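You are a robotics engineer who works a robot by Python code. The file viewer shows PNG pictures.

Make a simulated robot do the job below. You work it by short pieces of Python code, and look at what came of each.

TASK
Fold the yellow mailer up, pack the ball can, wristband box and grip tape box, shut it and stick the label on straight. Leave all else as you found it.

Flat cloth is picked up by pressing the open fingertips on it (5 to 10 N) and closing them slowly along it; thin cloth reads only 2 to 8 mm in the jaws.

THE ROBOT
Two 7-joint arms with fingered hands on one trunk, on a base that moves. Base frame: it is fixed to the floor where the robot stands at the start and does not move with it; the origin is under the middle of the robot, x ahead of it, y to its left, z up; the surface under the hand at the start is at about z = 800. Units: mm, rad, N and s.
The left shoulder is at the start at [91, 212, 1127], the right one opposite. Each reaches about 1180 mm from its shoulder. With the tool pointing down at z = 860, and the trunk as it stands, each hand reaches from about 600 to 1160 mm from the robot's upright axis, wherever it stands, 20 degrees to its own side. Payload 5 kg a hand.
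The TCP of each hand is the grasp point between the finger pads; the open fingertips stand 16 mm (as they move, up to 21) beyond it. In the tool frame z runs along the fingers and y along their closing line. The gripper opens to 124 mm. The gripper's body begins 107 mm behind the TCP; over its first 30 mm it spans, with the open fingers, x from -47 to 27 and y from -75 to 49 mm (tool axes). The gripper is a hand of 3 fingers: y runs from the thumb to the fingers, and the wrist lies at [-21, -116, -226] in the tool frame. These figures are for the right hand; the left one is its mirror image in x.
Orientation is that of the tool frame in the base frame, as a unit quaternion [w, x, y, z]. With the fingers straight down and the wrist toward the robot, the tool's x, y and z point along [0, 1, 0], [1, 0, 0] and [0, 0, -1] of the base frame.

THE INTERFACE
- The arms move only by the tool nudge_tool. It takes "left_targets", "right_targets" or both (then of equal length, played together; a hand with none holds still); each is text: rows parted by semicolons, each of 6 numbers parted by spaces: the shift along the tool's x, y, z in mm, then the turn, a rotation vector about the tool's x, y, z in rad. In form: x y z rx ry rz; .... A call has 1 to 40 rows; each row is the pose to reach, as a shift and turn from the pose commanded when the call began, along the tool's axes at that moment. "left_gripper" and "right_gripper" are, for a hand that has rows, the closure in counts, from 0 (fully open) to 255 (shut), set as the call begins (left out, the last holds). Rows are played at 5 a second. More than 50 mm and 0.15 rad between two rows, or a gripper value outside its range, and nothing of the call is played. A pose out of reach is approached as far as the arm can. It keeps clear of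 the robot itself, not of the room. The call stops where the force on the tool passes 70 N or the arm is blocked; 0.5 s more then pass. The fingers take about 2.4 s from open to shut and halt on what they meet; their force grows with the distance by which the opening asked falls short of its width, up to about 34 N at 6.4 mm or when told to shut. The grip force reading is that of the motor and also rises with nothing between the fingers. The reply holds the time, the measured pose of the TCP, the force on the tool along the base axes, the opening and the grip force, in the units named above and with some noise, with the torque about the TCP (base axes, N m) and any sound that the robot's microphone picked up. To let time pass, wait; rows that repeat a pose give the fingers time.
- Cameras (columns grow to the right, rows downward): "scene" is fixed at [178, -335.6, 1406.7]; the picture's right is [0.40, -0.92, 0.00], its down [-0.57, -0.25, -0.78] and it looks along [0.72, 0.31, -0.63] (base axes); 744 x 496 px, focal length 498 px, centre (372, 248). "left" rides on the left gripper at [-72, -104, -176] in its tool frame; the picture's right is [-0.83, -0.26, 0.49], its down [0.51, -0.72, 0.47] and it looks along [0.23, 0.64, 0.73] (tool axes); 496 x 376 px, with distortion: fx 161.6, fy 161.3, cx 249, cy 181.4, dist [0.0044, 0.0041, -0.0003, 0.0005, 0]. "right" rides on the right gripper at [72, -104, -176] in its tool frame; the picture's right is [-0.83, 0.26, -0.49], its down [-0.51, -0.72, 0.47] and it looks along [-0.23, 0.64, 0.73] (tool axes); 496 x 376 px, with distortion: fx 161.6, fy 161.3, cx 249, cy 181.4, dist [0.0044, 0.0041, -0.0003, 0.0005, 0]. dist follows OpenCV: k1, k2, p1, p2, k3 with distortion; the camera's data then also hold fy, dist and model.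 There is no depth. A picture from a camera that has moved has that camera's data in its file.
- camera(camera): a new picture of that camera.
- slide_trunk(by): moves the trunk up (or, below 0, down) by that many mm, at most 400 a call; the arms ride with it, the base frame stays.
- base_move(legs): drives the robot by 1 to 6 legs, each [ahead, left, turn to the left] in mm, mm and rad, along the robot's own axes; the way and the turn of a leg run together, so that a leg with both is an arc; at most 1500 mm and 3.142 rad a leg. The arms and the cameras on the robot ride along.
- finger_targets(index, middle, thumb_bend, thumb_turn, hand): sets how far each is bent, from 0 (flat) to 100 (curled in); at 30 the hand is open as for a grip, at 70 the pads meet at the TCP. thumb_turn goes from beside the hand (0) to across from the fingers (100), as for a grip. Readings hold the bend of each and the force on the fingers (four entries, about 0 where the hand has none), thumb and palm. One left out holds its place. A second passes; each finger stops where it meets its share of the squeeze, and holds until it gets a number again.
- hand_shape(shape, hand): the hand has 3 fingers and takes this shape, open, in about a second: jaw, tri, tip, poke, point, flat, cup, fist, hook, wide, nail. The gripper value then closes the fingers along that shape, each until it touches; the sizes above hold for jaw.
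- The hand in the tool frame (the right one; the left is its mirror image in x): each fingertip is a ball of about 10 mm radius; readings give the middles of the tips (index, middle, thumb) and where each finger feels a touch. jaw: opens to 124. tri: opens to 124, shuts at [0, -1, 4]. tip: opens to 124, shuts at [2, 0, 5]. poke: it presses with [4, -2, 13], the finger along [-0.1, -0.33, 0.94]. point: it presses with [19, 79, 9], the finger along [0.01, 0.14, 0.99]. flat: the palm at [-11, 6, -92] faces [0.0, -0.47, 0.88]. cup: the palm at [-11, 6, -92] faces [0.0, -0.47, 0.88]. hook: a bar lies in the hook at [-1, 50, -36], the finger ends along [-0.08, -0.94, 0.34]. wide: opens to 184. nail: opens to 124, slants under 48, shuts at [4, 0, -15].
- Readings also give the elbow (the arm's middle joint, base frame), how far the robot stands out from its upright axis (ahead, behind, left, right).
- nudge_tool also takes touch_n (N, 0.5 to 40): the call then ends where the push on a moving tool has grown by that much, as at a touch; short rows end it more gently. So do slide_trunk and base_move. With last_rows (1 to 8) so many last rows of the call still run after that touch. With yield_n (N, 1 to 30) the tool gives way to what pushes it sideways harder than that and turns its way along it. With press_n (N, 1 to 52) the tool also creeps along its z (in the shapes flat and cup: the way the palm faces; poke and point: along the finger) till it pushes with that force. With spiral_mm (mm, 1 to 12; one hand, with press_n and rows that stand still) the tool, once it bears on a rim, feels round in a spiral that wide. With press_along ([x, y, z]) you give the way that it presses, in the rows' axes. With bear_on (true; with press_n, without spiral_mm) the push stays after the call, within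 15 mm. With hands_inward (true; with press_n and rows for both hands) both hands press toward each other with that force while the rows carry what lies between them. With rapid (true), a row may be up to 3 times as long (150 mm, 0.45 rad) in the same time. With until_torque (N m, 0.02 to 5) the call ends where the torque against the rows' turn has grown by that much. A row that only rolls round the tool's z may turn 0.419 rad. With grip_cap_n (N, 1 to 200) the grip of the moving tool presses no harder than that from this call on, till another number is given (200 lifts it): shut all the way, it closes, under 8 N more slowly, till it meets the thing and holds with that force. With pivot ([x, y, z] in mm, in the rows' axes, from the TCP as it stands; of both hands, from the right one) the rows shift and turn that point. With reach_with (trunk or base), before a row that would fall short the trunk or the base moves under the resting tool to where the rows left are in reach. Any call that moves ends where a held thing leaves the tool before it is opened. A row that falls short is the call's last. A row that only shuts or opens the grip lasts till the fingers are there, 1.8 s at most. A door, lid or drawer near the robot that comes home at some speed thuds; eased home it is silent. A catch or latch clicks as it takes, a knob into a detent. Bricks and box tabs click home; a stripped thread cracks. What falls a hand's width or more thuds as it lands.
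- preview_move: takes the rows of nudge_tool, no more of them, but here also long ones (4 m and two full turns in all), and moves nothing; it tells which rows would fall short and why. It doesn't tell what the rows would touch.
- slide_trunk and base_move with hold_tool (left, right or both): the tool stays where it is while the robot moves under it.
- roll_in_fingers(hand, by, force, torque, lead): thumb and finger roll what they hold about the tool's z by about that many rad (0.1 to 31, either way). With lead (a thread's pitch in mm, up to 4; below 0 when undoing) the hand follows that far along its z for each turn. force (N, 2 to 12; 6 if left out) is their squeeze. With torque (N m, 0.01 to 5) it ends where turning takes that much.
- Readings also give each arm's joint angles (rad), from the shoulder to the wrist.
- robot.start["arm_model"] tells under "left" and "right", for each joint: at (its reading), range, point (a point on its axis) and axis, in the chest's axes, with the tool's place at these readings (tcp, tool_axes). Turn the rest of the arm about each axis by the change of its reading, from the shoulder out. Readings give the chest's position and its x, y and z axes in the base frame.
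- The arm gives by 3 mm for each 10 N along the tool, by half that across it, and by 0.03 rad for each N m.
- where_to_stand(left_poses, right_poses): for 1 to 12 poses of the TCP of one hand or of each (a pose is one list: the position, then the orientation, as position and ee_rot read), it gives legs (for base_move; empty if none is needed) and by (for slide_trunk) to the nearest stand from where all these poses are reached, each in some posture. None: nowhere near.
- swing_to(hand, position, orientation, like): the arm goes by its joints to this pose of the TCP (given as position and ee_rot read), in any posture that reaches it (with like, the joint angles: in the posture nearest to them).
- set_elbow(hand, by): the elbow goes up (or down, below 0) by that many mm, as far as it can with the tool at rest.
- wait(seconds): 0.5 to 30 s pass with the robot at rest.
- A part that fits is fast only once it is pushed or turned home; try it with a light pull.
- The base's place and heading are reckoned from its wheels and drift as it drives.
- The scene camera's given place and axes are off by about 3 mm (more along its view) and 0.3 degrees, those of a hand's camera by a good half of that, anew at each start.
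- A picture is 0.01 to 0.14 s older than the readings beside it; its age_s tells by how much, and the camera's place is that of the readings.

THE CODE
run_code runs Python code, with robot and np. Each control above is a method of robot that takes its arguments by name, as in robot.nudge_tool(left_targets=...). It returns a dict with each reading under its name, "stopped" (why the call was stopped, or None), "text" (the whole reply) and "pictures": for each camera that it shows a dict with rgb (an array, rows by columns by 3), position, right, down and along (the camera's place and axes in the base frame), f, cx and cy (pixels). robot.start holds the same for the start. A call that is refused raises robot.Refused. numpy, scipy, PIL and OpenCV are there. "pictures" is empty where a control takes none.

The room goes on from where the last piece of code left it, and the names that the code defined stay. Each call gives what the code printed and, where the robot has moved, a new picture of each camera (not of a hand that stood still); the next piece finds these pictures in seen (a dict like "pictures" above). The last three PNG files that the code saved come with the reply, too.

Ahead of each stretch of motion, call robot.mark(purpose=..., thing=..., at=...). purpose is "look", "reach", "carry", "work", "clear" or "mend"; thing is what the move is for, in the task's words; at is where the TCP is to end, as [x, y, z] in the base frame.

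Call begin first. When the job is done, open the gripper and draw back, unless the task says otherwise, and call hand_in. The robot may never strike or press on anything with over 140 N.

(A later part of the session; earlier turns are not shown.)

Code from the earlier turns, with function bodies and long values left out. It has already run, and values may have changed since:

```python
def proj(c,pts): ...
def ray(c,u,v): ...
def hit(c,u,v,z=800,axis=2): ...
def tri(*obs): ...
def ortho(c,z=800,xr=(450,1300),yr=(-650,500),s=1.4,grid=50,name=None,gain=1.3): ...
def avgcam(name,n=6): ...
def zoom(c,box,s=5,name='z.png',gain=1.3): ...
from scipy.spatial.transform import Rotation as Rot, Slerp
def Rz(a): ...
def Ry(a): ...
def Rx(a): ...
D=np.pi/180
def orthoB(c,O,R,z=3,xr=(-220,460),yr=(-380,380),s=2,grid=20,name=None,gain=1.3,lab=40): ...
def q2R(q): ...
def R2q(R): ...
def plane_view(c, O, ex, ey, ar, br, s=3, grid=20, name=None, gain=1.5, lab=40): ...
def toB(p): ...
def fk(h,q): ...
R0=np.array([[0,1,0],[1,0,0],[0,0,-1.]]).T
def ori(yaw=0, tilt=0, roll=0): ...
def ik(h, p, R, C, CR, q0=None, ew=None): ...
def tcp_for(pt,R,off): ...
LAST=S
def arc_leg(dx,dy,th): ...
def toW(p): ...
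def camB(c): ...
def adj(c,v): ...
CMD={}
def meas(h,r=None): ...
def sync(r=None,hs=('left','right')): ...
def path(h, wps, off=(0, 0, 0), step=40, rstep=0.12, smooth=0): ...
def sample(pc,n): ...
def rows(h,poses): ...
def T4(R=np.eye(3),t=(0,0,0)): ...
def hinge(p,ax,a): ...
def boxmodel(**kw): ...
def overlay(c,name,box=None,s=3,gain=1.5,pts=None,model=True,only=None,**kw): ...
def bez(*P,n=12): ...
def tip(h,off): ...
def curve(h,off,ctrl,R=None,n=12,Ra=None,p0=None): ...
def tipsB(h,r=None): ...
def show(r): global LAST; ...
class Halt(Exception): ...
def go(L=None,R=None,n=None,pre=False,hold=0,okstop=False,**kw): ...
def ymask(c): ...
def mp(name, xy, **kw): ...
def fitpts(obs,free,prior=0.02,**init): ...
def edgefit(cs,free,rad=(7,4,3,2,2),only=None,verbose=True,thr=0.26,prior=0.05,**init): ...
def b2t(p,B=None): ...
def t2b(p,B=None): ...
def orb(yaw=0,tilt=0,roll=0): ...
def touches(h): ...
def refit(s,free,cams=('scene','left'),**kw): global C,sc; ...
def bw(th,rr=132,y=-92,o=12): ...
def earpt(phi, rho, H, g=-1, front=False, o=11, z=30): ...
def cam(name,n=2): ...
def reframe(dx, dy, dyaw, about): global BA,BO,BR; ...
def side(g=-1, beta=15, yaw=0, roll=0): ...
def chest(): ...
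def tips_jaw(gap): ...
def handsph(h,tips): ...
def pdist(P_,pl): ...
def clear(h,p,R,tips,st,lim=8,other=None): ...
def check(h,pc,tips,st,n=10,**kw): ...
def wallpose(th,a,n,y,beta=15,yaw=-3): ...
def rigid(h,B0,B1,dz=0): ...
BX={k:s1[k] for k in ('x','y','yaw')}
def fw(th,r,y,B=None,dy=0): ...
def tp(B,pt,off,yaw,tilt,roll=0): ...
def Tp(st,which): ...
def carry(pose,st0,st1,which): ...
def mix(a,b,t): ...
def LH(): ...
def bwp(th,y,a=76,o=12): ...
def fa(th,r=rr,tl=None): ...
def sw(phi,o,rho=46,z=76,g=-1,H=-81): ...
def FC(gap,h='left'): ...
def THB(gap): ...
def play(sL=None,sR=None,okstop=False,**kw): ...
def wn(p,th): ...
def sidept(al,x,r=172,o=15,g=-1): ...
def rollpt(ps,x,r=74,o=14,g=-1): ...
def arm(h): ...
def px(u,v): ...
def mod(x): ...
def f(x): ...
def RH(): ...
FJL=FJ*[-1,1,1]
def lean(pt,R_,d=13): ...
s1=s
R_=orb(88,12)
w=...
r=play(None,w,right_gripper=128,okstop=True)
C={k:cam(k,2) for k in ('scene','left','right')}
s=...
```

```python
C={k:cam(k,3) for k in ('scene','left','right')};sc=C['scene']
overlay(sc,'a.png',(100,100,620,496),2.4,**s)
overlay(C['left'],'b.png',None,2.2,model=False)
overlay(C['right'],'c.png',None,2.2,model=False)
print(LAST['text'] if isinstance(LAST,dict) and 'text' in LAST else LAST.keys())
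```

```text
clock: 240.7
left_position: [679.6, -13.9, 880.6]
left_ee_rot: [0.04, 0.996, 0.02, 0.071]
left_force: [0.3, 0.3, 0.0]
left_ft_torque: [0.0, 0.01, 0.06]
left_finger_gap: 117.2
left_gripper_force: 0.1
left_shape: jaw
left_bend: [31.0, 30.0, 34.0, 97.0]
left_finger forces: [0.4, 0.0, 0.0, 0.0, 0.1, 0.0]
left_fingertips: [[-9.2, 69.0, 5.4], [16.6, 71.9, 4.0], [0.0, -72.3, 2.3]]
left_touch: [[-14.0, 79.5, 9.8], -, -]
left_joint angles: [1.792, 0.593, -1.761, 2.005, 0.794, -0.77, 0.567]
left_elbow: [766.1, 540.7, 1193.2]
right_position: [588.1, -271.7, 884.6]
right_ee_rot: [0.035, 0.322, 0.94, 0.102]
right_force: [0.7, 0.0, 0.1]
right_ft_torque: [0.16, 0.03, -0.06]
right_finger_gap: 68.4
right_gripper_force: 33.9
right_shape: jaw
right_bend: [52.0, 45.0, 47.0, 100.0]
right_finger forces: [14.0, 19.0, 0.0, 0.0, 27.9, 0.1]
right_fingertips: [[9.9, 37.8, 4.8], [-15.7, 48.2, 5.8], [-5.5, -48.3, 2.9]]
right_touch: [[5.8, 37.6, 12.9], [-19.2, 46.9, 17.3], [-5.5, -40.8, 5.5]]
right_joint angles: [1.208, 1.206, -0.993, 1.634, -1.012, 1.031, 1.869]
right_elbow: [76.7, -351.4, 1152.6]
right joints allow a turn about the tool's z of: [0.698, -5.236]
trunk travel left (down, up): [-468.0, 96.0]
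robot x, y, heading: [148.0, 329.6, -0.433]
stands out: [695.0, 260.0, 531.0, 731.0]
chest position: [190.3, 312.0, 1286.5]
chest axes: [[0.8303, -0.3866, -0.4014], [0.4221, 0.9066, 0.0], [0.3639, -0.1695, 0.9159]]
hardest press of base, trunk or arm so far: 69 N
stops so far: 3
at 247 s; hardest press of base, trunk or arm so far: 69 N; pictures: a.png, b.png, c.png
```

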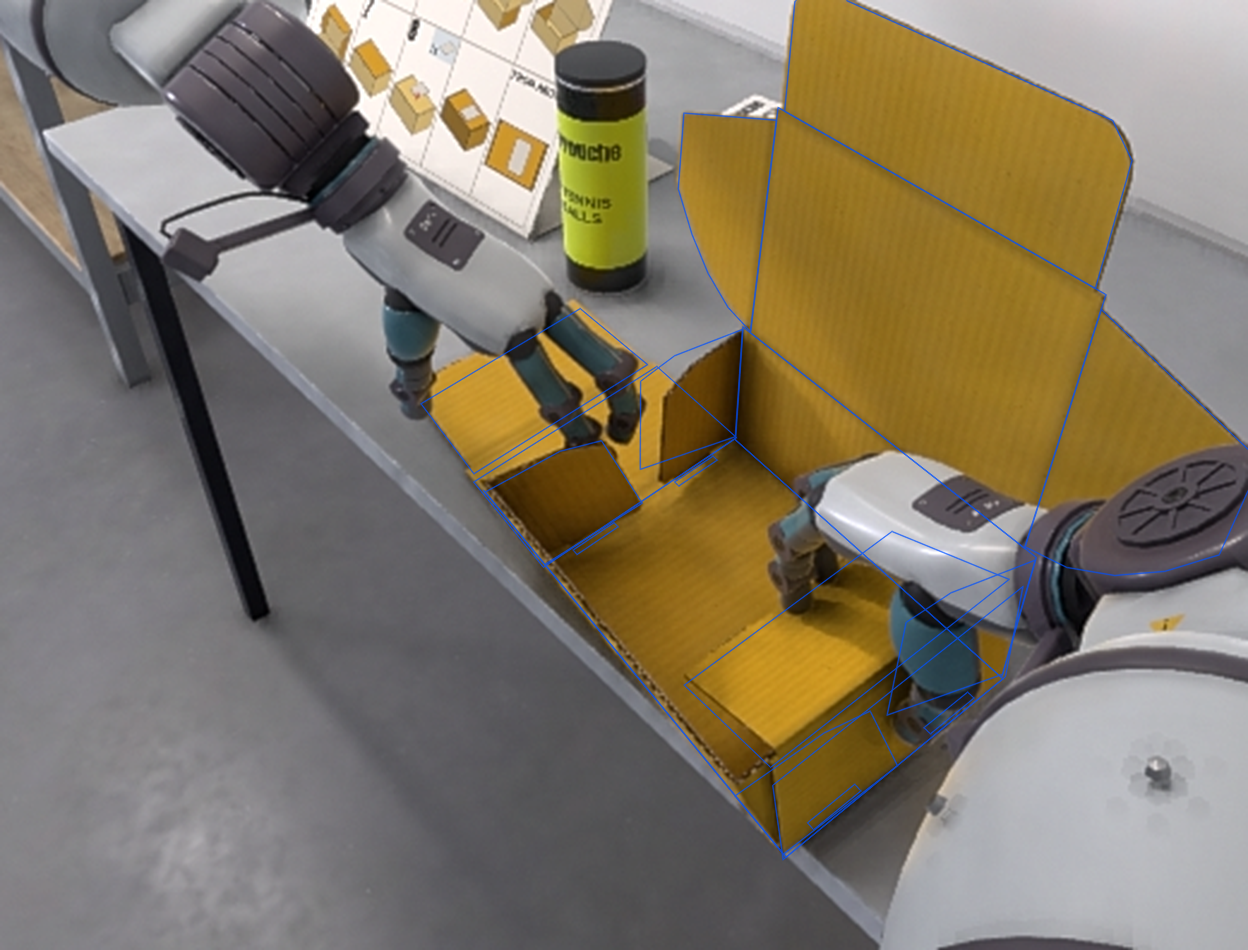

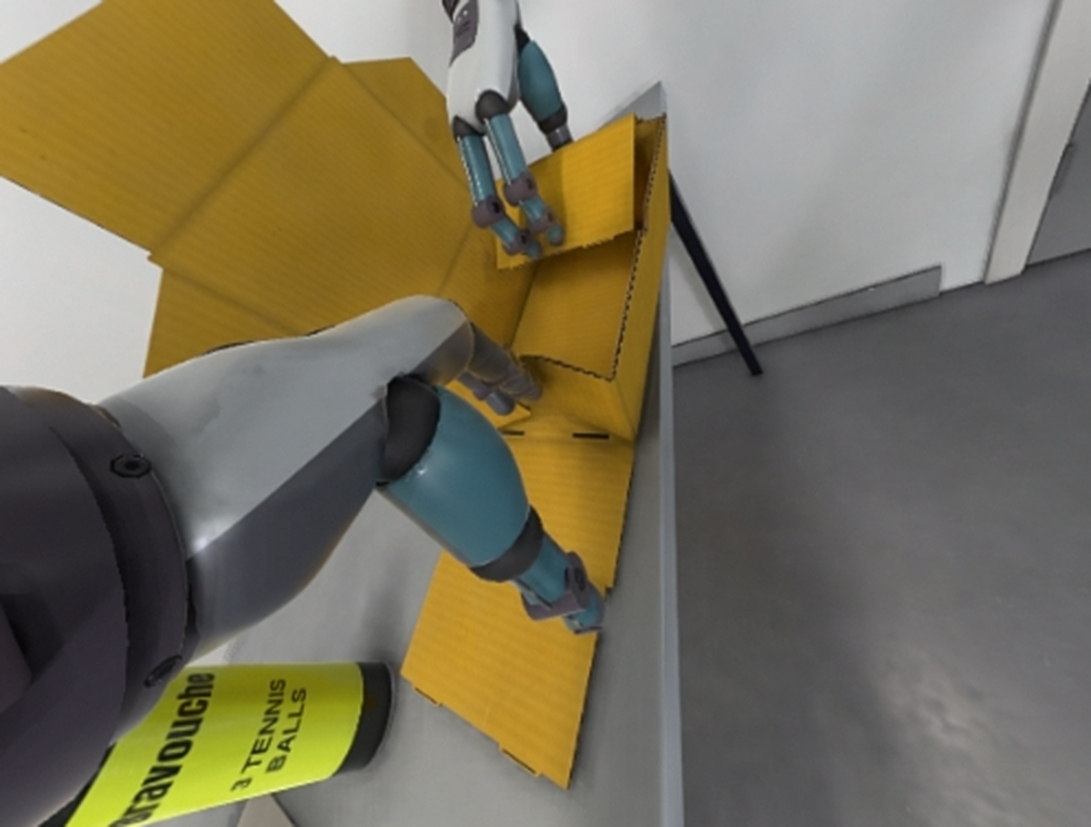

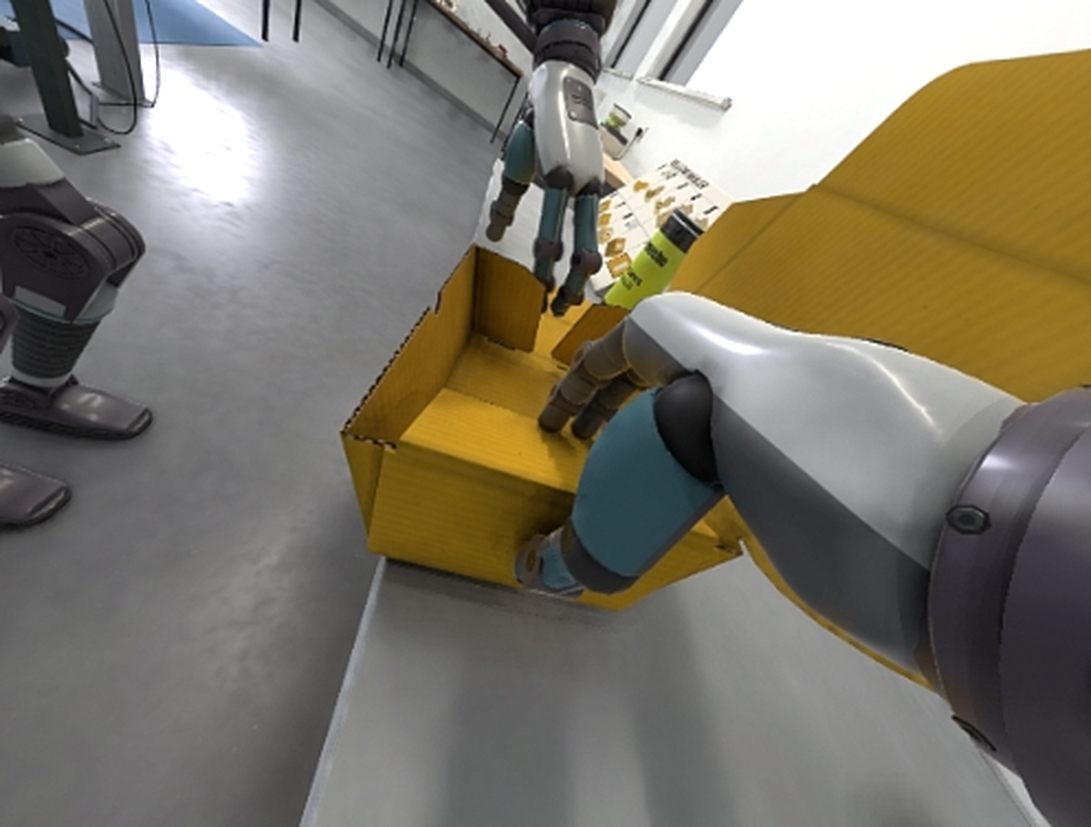

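```python
robot.mark(purpose='mend',thing='yellow mailer',at=toW([-45,-140,75]).tolist())
s2=dict(s);s2.update(x=-52,y=-51,z=0.5,pitch=0,roll=0,yaw=12.5)
N=9
def stt(t):
    a=mix(s,s2,t); b=mix(s,s2,min(1,t*1.25)); 
    for k in ('z','pitch','roll'): a[k]=b[k]
    return a
sR=[carry(CMD['right'],s,stt((i+1)/N),'base') for i in range(N)]
sL=[carry(CMD['left'],s,stt((i+1)/N),'base') for i in range(N)]
print(sR[-1][0].round(1),sL[-1][0].round(1))
r=play(sL,sR)
s=refit(s2,['x','y','z','yaw','pitch','roll','front','back','lid'],cams=('scene','left','right'),eBL=100)
overlay(sc,'a.png',(100,100,620,496),2.4,**s)
```

```text
[ -28.1 -135.3   78.1] [-143.9  110.6   83.6]
t=249.4 stop=None
 left: B[-143.2  111.    83.7] F[-0.6 -0.2  0.3] gap 114.8 g 0.0 elb[-235.  639.  373.] ff[0.3, 0.1, 0.0, 0.0, 0.0, 0.0] tips[[-98, 56, 77], [-80, 74, 76], [-196, 161, 85]]
 right: B[ -29.  -136.6   72.2] F[ 0.4 -0.2 -1.5] gap 67.5 g 30.0 elb[-389. -332.  319.] ff[11.2, 20.5, 0.1, 0.0, 26.4, 0.0] tips[[-42, -100, 77], [-20, -86, 73], [-21, -183, 59]]
   right_touch [[4.6, 36.4, 13.3], [-13.4, 46.8, 16.4], [-5.8, -40.8, 5.3]]
  off by right [-0.9 -1.3 -5.9]
{'x': -47.8, 'y': -50.6, 'z': 0.7, 'yaw': 12.3, 'pitch': -2.5, 'roll': -0.3, 'front': 80.6, 'back': 78.3, 'lid': -3.0} n [145, 122, 118] med 0.48
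at 250 s; hardest press of base, trunk or arm so far: 69 N; pictures: scene, right, left, a.png
```

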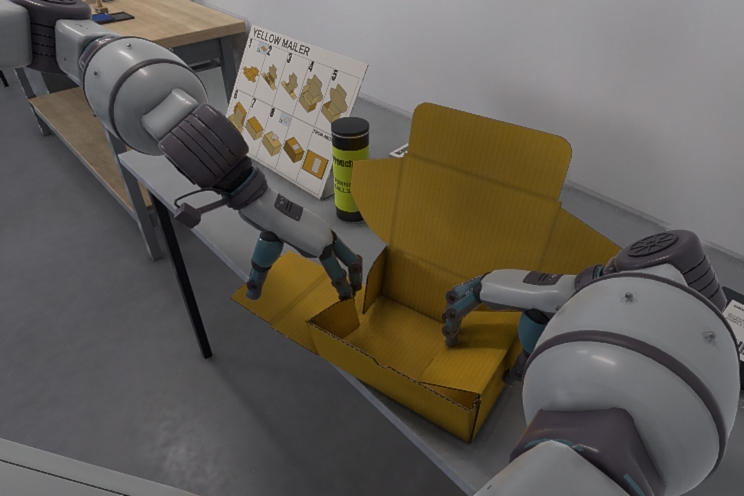

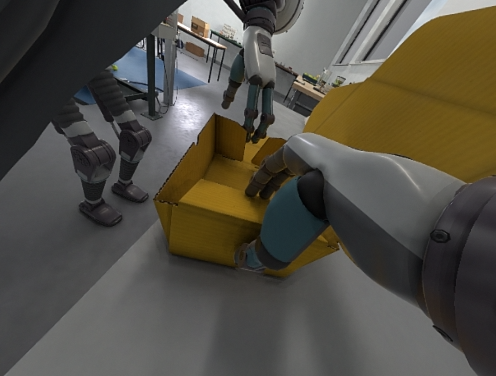

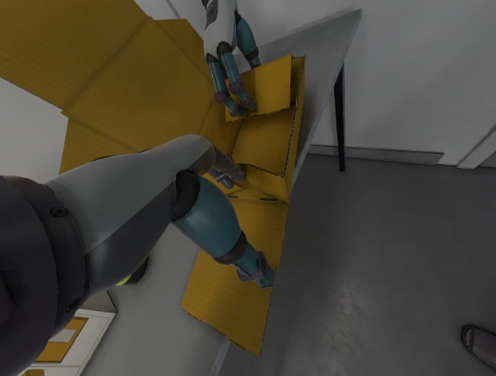

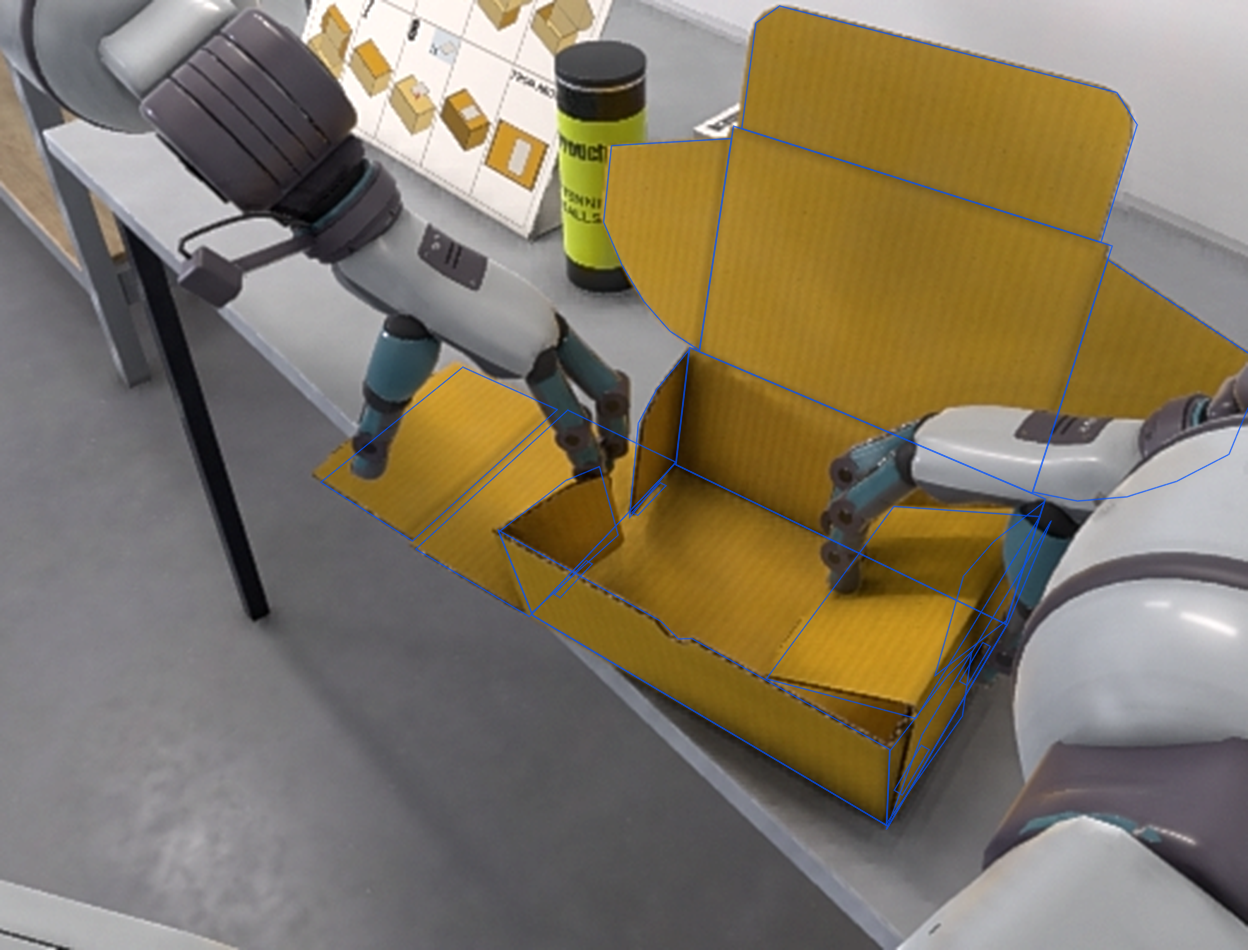

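```python
sync()
s=edgefit([C[k] for k in C],['x','y','z','yaw','pitch','roll','front','back','lid','sL','iL','eFL','eBL','iR','sR'],prior=0.12,**{**s,'eFL':106,'eBL':95})
overlay(C['left'],'b.png',(100,0,400,376),3,**s)
overlay(C['right'],'c.png',(100,50,400,320),3.4,**s)
BX=dict(x=s['x'],y=s['y'],yaw=s['yaw'])
print([t2b(t).round(1) for t in tipsB('left')],[t2b(t).round(1) for t in tipsB('right')])
print(Rot.from_matrix(Rz(BX['yaw']*D).T@CMD['left'][1]@R0.T).as_euler('ZYX',degrees=True),Rot.from_matrix(Rz(BX['yaw']*D).T@CMD['right'][1]@R0.T).as_euler('ZYX',degrees=True))
```

```text
{'x': -48.7, 'y': -51.2, 'z': 1.6, 'yaw': 12.7, 'pitch': -2.0, 'roll': -0.3, 'front': 80.6, 'back': 78.4, 'lid': -2.8, 'sL': 2.4, 'iL': 1.5, 'eFL': 104.6, 'eBL': 87.1, 'iR': 116.2, 'sR': 87.6} n [117, 131, 147] med 0.51
[array([-25.1, 115.1,  77.3]), array([ -2.9, 128.8,  76.1]), array([-96.9, 239.1,  84.7])] [array([ -4.3, -49.2,  76.8]), array([ 19.9, -40.5,  73.4]), array([  -1.6, -134.4,   58.5])]
[-56.10305581   2.65274335  -0.98991518] [ 81.62901619 -11.70354194  11.51463807]
at 250 s; hardest press of base, trunk or arm so far: 69 N; pictures: b.png, c.png
```

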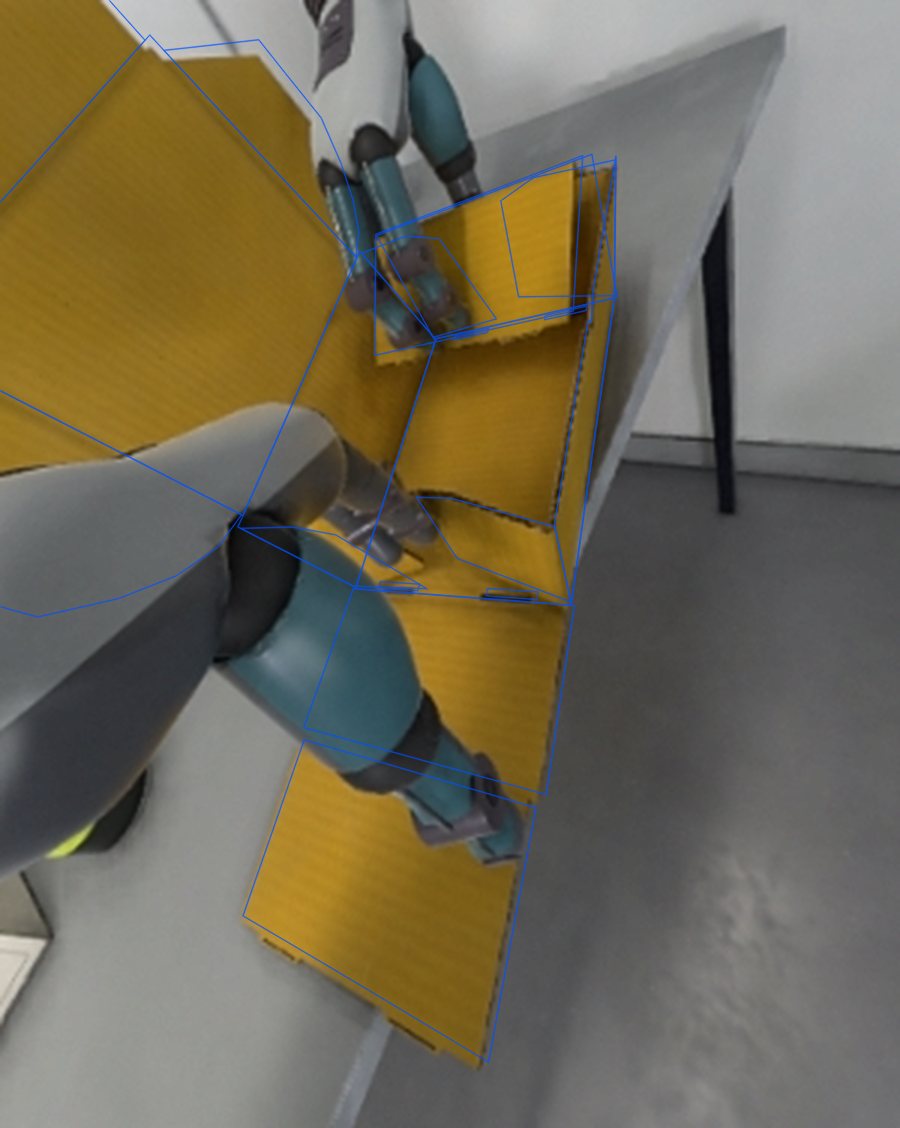

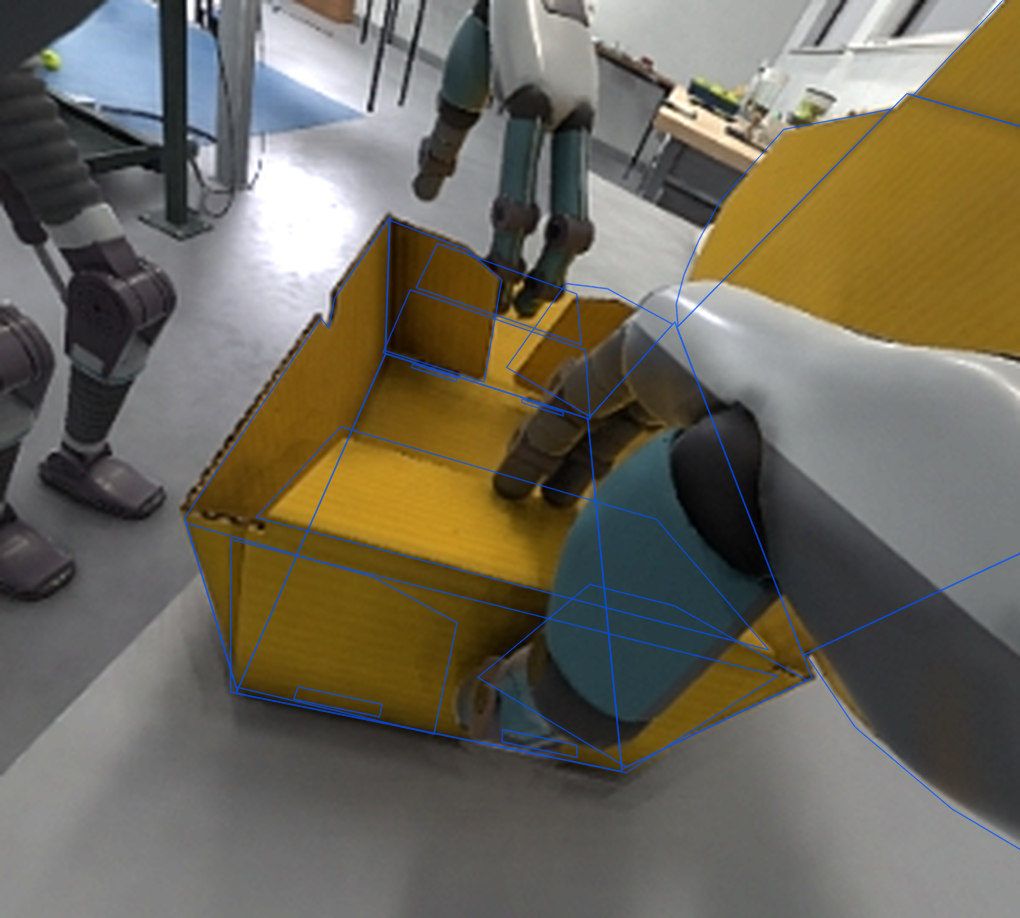

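```python
s['eBL']=102
s2=dict(s);s2.update(z=-0.5,pitch=0,roll=0)
IL=np.array(LAST['left_fingertips'][0])
robot.mark(purpose='work',thing='left front ear of the mailer',at=toW(b2t((-130,95,80))).tolist())
N=8;sL=[];sR=[]
for i in range(N):
    t=(i+1)/N;phi=108+(167-108)*t;rho=68-8*min(1,2*t)
    pt=sw(phi,11.5,rho,74,1,-94.5);R_=orb(-56+34*t,0)
    sL.append((pt-R_@IL,R_));sR.append(carry(CMD['right'],s,mix(s,s2,min(1,2*t)),'base'))
    print(t2b(pt).round(),clear('left',*sL[-1],np.array(LAST['left_fingertips']),{**s2,'eFL':phi},lim=4,other=RH()))
r=play(sL,sR)
s=refit(s2,['x','y','z','yaw','pitch','roll','front','back','lid','eFL','eBL'],cams=('scene','left','right'),eFL=165)
overlay(sc,'a.png',(200,150,560,460),3,**s)
```

```text
[-30. 108.  74.] ['eFL:midT -8']
[-34. 101.  74.] ['eFL:midT -8']
[-40.  95.  74.] ['eFL:midT -9']
[-45.  90.  74.] ['eFL:midT -8']
[-51.  84.  74.] ['eFL:midT -8']
[-56.  78.  74.] ['eFL:midT -7']
[-63.  74.  74.] ['eFL:midT -6']
[-70.  70.  74.] ['eFL:midT -5']
t=252.9 stop=None
 left: B[-200.6   23.6   77.3] F[0.7 1.  0.2] gap 115.7 g 0.0 elb[-215.  492.  300.] ff[0.7, 0.0, 0.0, 0.0, 0.0, 0.1] tips[[-132, 3, 74], [-127, 28, 74], [-272, 35, 75]]
 right: B[ -27.2 -135.4   70.8] F[-1.4 -0.8  1.8] gap 67.7 g 30.6 elb[-380. -324.  317.] ff[11.4, 20.5, 0.0, 0.1, 26.1, 0.0] tips[[-40, -99, 76], [-17, -86, 72], [-19, -181, 57]]
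   left_touch [[-14.9, 58.4, -12.6], None, None]
   right_touch [[3.7, 36.6, 12.9], [-13.4, 46.7, 16.3], [-5.2, -41.3, 5.2]]
{'x': -44.2, 'y': -49.4, 'z': -1.9, 'yaw': 11.9, 'pitch': -2.1, 'roll': -0.4, 'front': 78.9, 'back': 76.9, 'lid': -1.9, 'eFL': 167.6, 'eBL': 101.8} n [146, 123, 123] med 0.45
at 254 s; hardest press of base, trunk or arm so far: 69 N; pictures: scene, left, a.png
```

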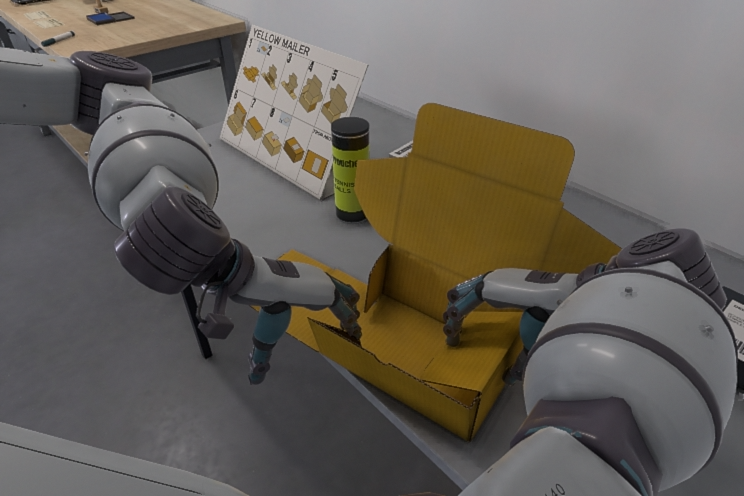

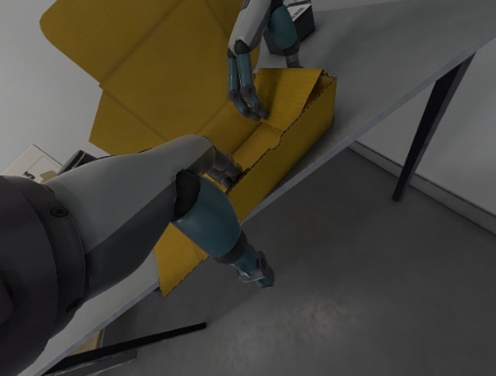

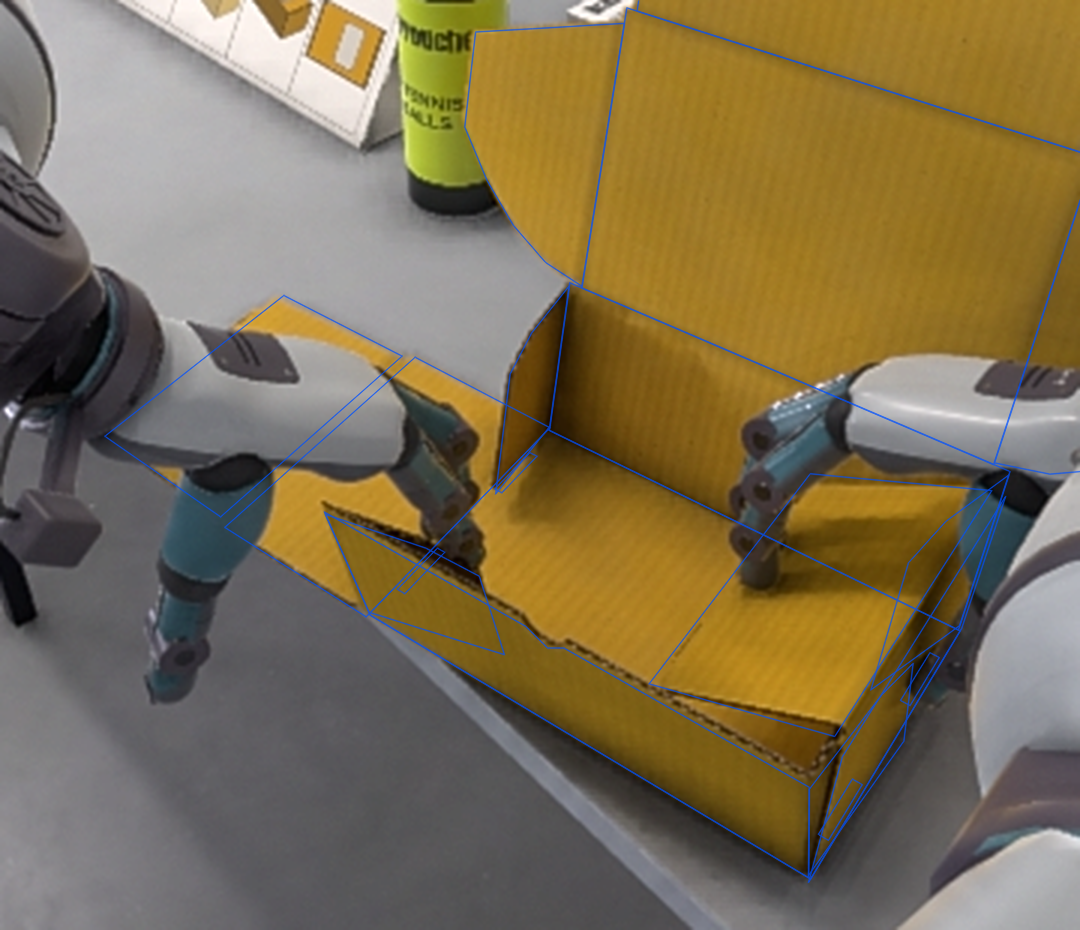

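```python
sf=edgefit([C[k] for k in C],['x','y','yaw','front','back','lid'],prior=0.12,**{**s,'z':0,'pitch':0,'roll':0})
BX=dict(x=sf['x'],y=sf['y'],yaw=sf['yaw'])
Rs_=side(1,20,-10)
tj=tips_jaw(124)
pA=tip('left',FJL)
w=[(b2t((-62,84,112)),orb(-22,0))]
w+=curve('left',FJL,[b2t((-58,90,135)),b2t((-25,160,135)),b2t((45,185,95)),b2t((72,160,54))],Rs_,n=14,p0=w[0][0],Ra=w[0][1])
pc=path('left',w,FJL,step=40,rstep=0.13)
st={**sf,'eFL':95}
check('left',pc,tj,st,n=24,other=RH())
print(pc[1][-1],t2b(pc[0][-1][0]))
go(L=pc,pre=True)
p,R_=pc[0][-1]
Cc,CR=chest()
print(arm('left')[[3,5]].round())
print(t2b(p+R_@np.array([21,-116,-226])),p+R_@np.array([21,-116,-226]))
```

```text
{'x': -46.7, 'y': -50.5, 'yaw': 12.0, 'front': 79.3, 'back': 77.9, 'lid': -0.6} n [123, 106, 136] med 0.53
10.512752107432052 [  2.11266815 175.401335    58.82801482]
11 every row is in reach
[[-217.  496.  300.]
 [-312.   63.  303.]]
[-74.00006061 411.76197619 116.39102217] [-204.69311042  336.87851136  116.39102217]
at 256 s; hardest press of base, trunk or arm so far: 69 N; pictures: scene
```

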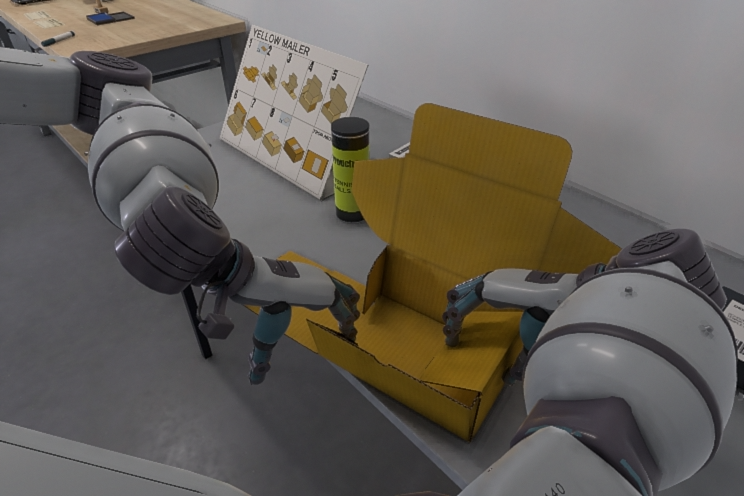

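```python
robot.mark(purpose='reach',thing='long walls of the mailer',at=toW(pc[0][-1][0]).tolist())
r=go(L=pc)
r=robot.hand_shape(shape='wide',hand='left');show(r);print(r['left_bend'],r['left_fingertips'])
s=refit(sf,['x','y','z','yaw','pitch','roll','front','back','lid','eFL','eBL'],cams=('scene','left','right'),eFL=92)
overlay(C['left'],'b.png',(60,20,420,300),3,**s)
```

```text
t=258.8 stop=None
 left: B[-80.7 121.5  60.4] F[-0.2  0.6 -0.5] gap 118.0 g 0.1 elb[-433.  714.  155.] ff[0.0, 0.1, 0.0, 0.1, 0.0, 0.1] tips[[-10, 116, 68], [-9, 125, 44], [-153, 118, 59]]
 right: B[ -26.8 -135.4   70.9] F[-0.  -0.4  0.5] gap 66.9 g 27.3 elb[-380. -327.  315.] ff[12.5, 22.3, 0.1, 0.0, 24.4, 0.1] tips[[-40, -99, 76], [-17, -86, 73], [-19, -180, 57]]
   right_touch [[5.3, 37.1, 13.0], [-13.9, 48.1, 16.1], [-5.5, -40.1, 5.4]]
t=259.8 stop=None
 left: B[-80.4 121.4  60. ] F[0.  0.2 0.3] gap 176.7 g 0.0 elb[-428.  716.  152.] ff[0.0, 0.0, 0.0, 0.0, 0.0, 0.0] tips[[19, 138, 75], [20, 146, 51], [-183, 136, 65]]
 right: B[ -26.7 -135.3   70.7] F[0.8 0.  1.2] gap 67.8 g 26.8 elb[-380. -322.  317.] ff[12.5, 21.7, 0.0, 0.0, 23.2, 0.0] tips[[-40, -99, 76], [-17, -85, 73], [-19, -180, 57]]
   right_touch [[5.5, 37.3, 13.9], [-14.1, 47.8, 15.7], [-5.5, -40.9, 5.2]]
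[15.0, 17.0, 0.0, 100.0] [[-9.1, 100.0, -17.5], [16.2, 100.6, -17.4], [1.1, -102.5, -18.4]]
{'x': -44.2, 'y': -47.5, 'z': -1.6, 'yaw': 11.8, 'pitch': -1.5, 'roll': -0.0, 'front': 79.1, 'back': 76.5, 'lid': -0.9, 'eFL': 84.3, 'eBL': 101.7} n [150, 128, 113] med 0.54
at 260 s; hardest press of base, trunk or arm so far: 69 N; pictures: scene, left, b.png
```

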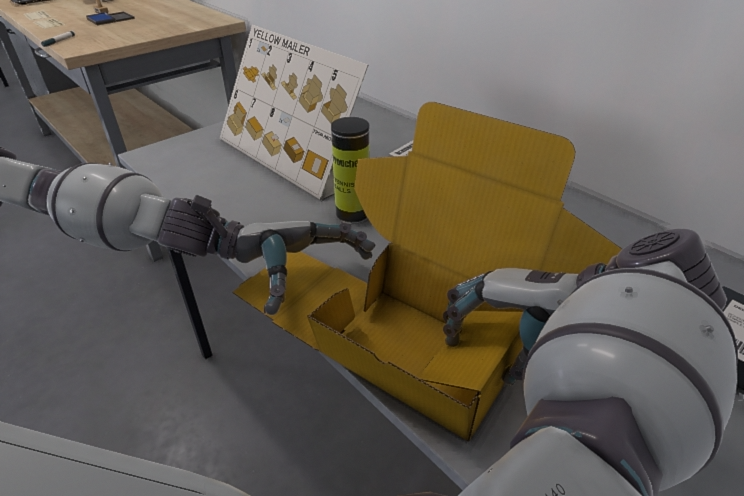

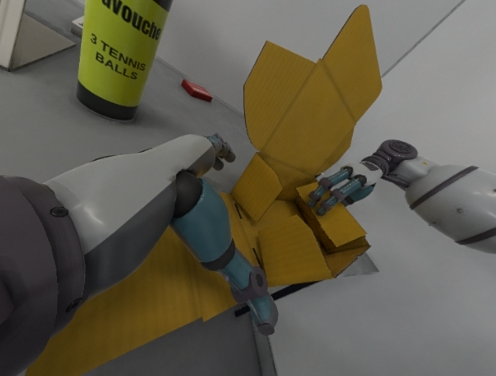

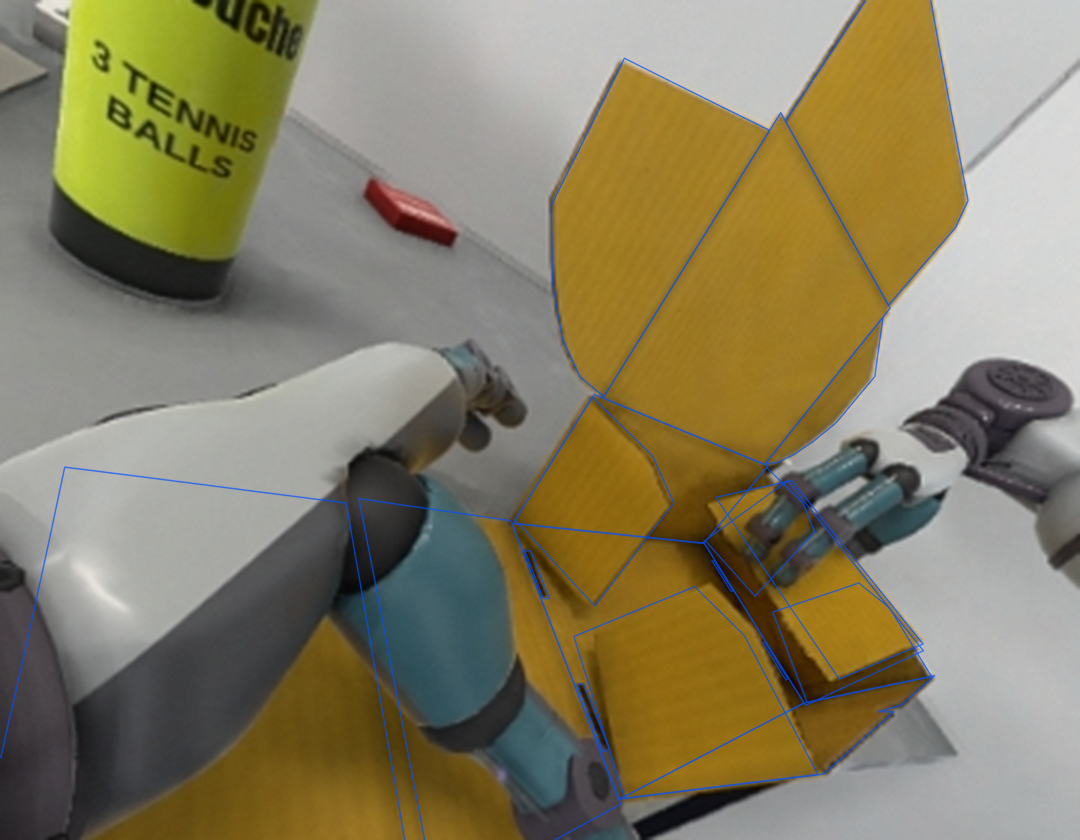

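```python
sf=edgefit([C[k] for k in C],['x','y','yaw','front','back','lid'],prior=0.12,**{**s,'z':0,'pitch':0,'roll':0,'eFL':91})
BX=dict(x=sf['x']+0.5,y=sf['y'],yaw=sf['yaw'])
IW=np.array([-9.1,100,-17.5]);tw=np.array(LAST['left_fingertips'])
print(t2b(tip('left',IW)))
w=curve('left',IW,[b2t((112,160,66)),b2t((118,135,62)),b2t((114,108,62))],side(1,20,-10),n=6)
w+=[(b2t((104,107,62)),side(1,20,-10)),(b2t((94,107,62)),side(1,20,-8)),(b2t((93.5,107,62)),side(1,20,-3))]
pc=path('left',w,IW,step=16,rstep=0.06)
check('left',pc,tw,sf,n=12,other=RH(),lim=5)
robot.mark(purpose='work',thing='long walls of the mailer',at=toW(pc[0][-1][0]).tolist())
r=go(L=pc,hold=1)
print(touches('left'))
s=refit(sf,['x','y','z','yaw','pitch','roll','front','back','lid','iR','sR'],cams=('scene','left','right'),back=87,front=82)
overlay(C['left'],'b.png',(60,20,420,300),3,**s)
overlay(sc,'a.png',(200,150,560,460),3,**s)
```

```text
{'x': -46.0, 'y': -48.5, 'yaw': 11.9, 'front': 79.7, 'back': 76.4, 'lid': 1.2} n [107, 118, 145] med 0.5
[101.02304508 169.63598373  73.36457018]
  7 [  6. 112.  47.] ['back:midT -1', 'eBL:mid -1']
  8 [ -3. 109.  47.] ['back:midT -10', 'eBL:mid -9']
  9 [ -7. 106.  47.] ['back:mid -10', 'eBL:mid -10']
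  10 [ -7. 102.  47.] ['back:mid -10', 'eBL:mid -10']
  11 [-7. 99. 47.] ['front:th 5', 'back:mid -10', 'eFL:th 5', 'eBL:mid -10']
t=262.0 stop=None
 left: B[-72.7  50.1  47.3] F[-0.   9.   0.3] gap 183.5 g 0.1 elb[-442.  630.   91.] ff[4.5, 0.0, 0.1, 0.0, 4.5, 0.0] tips[[25, 82, 61], [24, 88, 38], [-179, 53, 54]]
 right: B[ -25.8 -138.3   71.1] F[-1.  -8.   0.5] gap 66.9 g 26.2 elb[-377. -329.  315.] ff[11.5, 20.2, 0.0, 0.0, 26.8, 0.1] tips[[-39, -103, 75], [-18, -89, 72], [-13, -184, 57]]
   left_touch [[-12.6, 88.3, -39.2], None, [-1.5, -97.7, -13.2]]
   right_touch [[5.4, 35.9, 14.2], [-16.4, 47.7, 15.9], [-9.1, -40.7, 4.3]]
  off by left [ 0.1  3.3 -0.2]
[[10.0, 96.0, 72.0], None, [-171.0, 47.0, 53.0]]
{'x': -48.0, 'y': -52.9, 'z': -3.2, 'yaw': 15.3, 'pitch': 0.2, 'roll': 0.2, 'front': 78.2, 'back': 89.6, 'lid': -7.7, 'iR': 119.3, 'sR': 88.1} n [117, 77, 75] med 0.55
at 262 s; hardest press of base, trunk or arm so far: 69 N; pictures: scene, left, b.png, a.png
```

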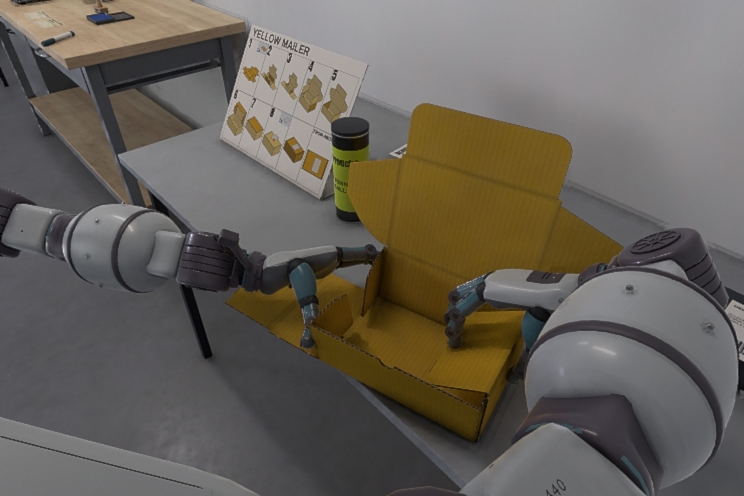

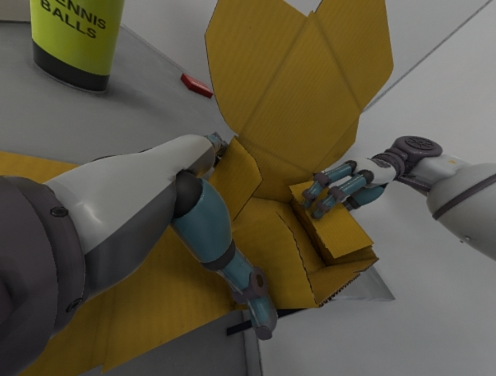

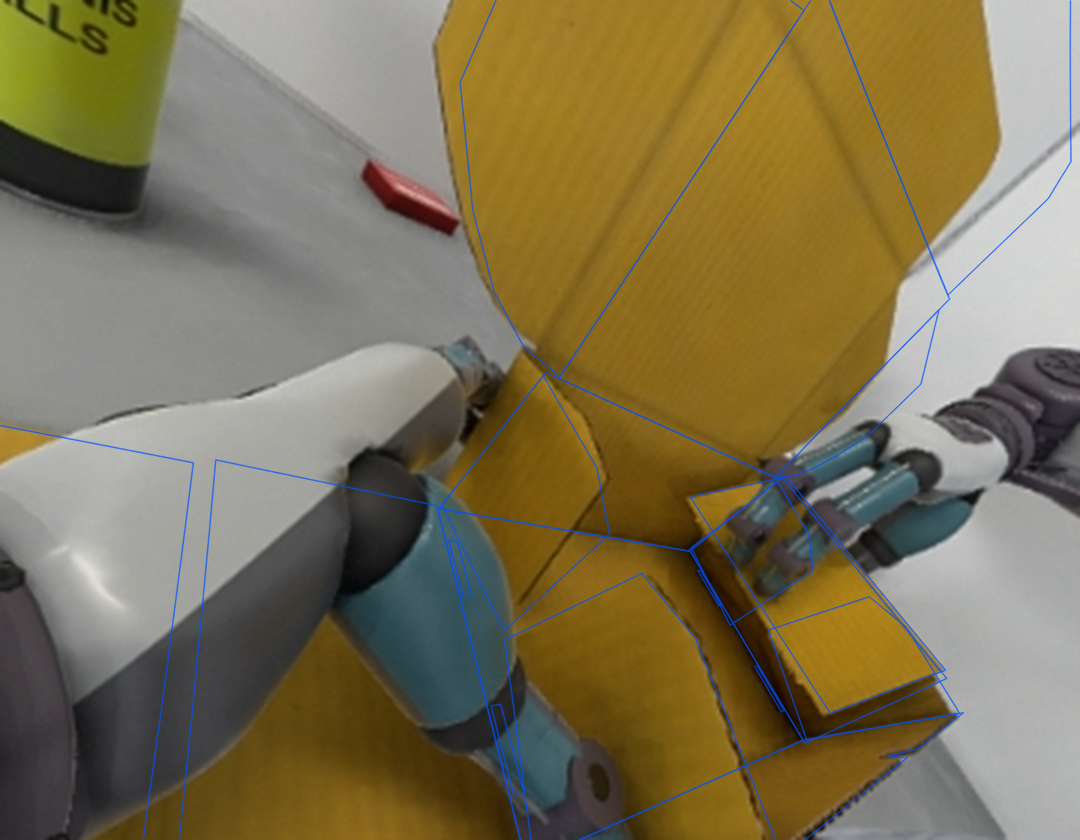

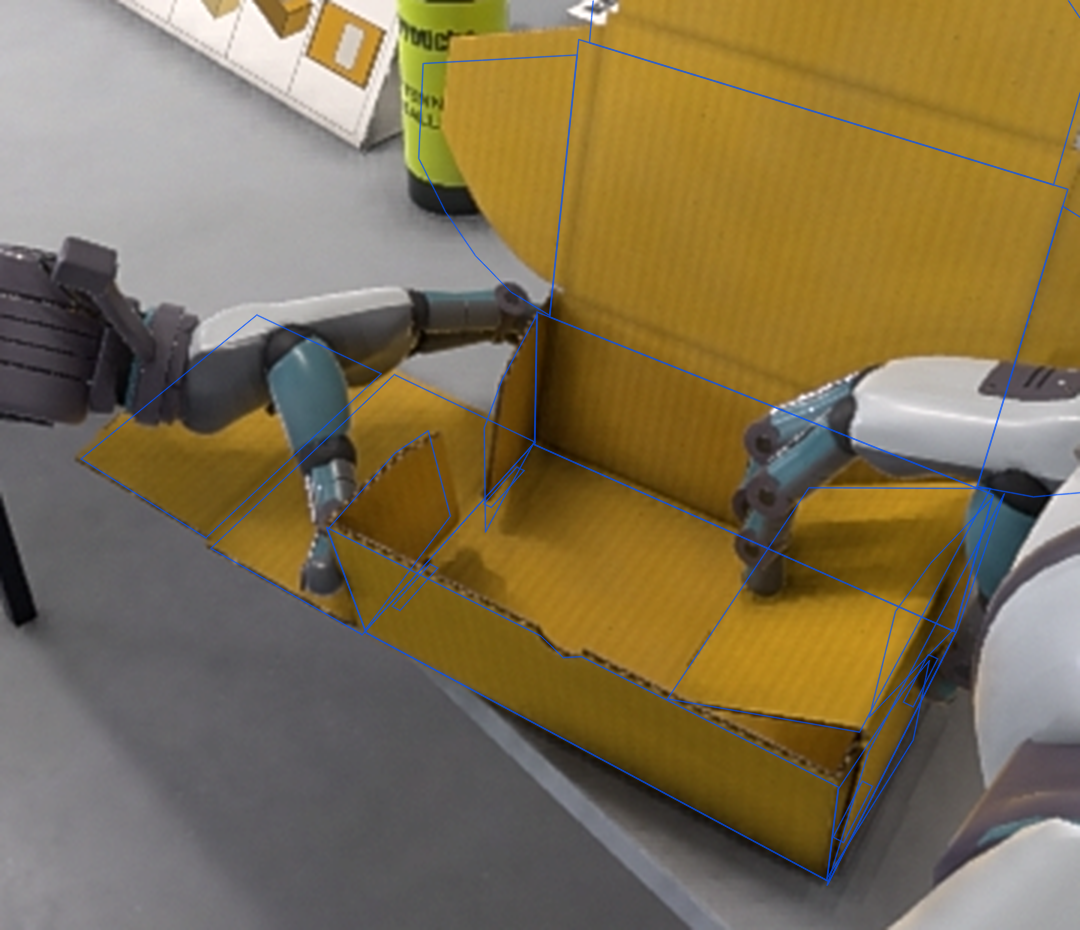

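```python
s=edgefit([C[k] for k in C],['x','y','z','yaw','pitch','roll','front','back','lid','iR','sR','eBL','eFL'],prior=0.12,**{**s,'back':79,'lid':0,'z':0,'eFL':95})
overlay(C['left'],'b.png',(60,20,420,300),3,**s)
overlay(C['right'],'c.png',(100,50,400,320),3.4,**s)
Bn=dict(x=s['x'],y=s['y'],yaw=s['yaw'])
print([t2b(t,Bn).round(1) for t in tipsB('left')],[t2b(t,Bn).round(1) for t in touches('left') if t],[t2b(t,Bn).round(1) for t in tipsB('right')])
print(LAST['left_fingertips'],LAST['left_bend'],LAST['left_ft_torque'],LAST['right_ft_torque'])
```

```text
{'x': -47.2, 'y': -52.0, 'z': -2.5, 'yaw': 15.5, 'pitch': -1.5, 'roll': 0.1, 'front': 79.1, 'back': 76.3, 'lid': -1.1, 'iR': 120.8, 'sR': 86.8, 'eBL': 101.9, 'eFL': 85.2} n [103, 105, 152] med 0.59
[array([105.7, 109.6,  61.3]), array([105.7, 116.4,  38.4]), array([-98.8, 136.7,  53.7])] [array([ 94.7, 127.3,  72. ]), array([-92.8, 128.5,  53. ])] [array([ -5.6, -51.8,  75.3]), array([ 18.6, -43.6,  72.1]), array([  -2.3, -136.2,   56.9])]
[[-7.7, 101.8, -20.3], [16.1, 101.0, -18.8], [0.8, -104.5, -20.2]] [14.0, 16.0, 0.0, 100.0] [-0.11, 0.03, -0.15] [-0.27, 0.3, 0.5]
at 262 s; hardest press of base, trunk or arm so far: 69 N; pictures: b.png, c.png
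```

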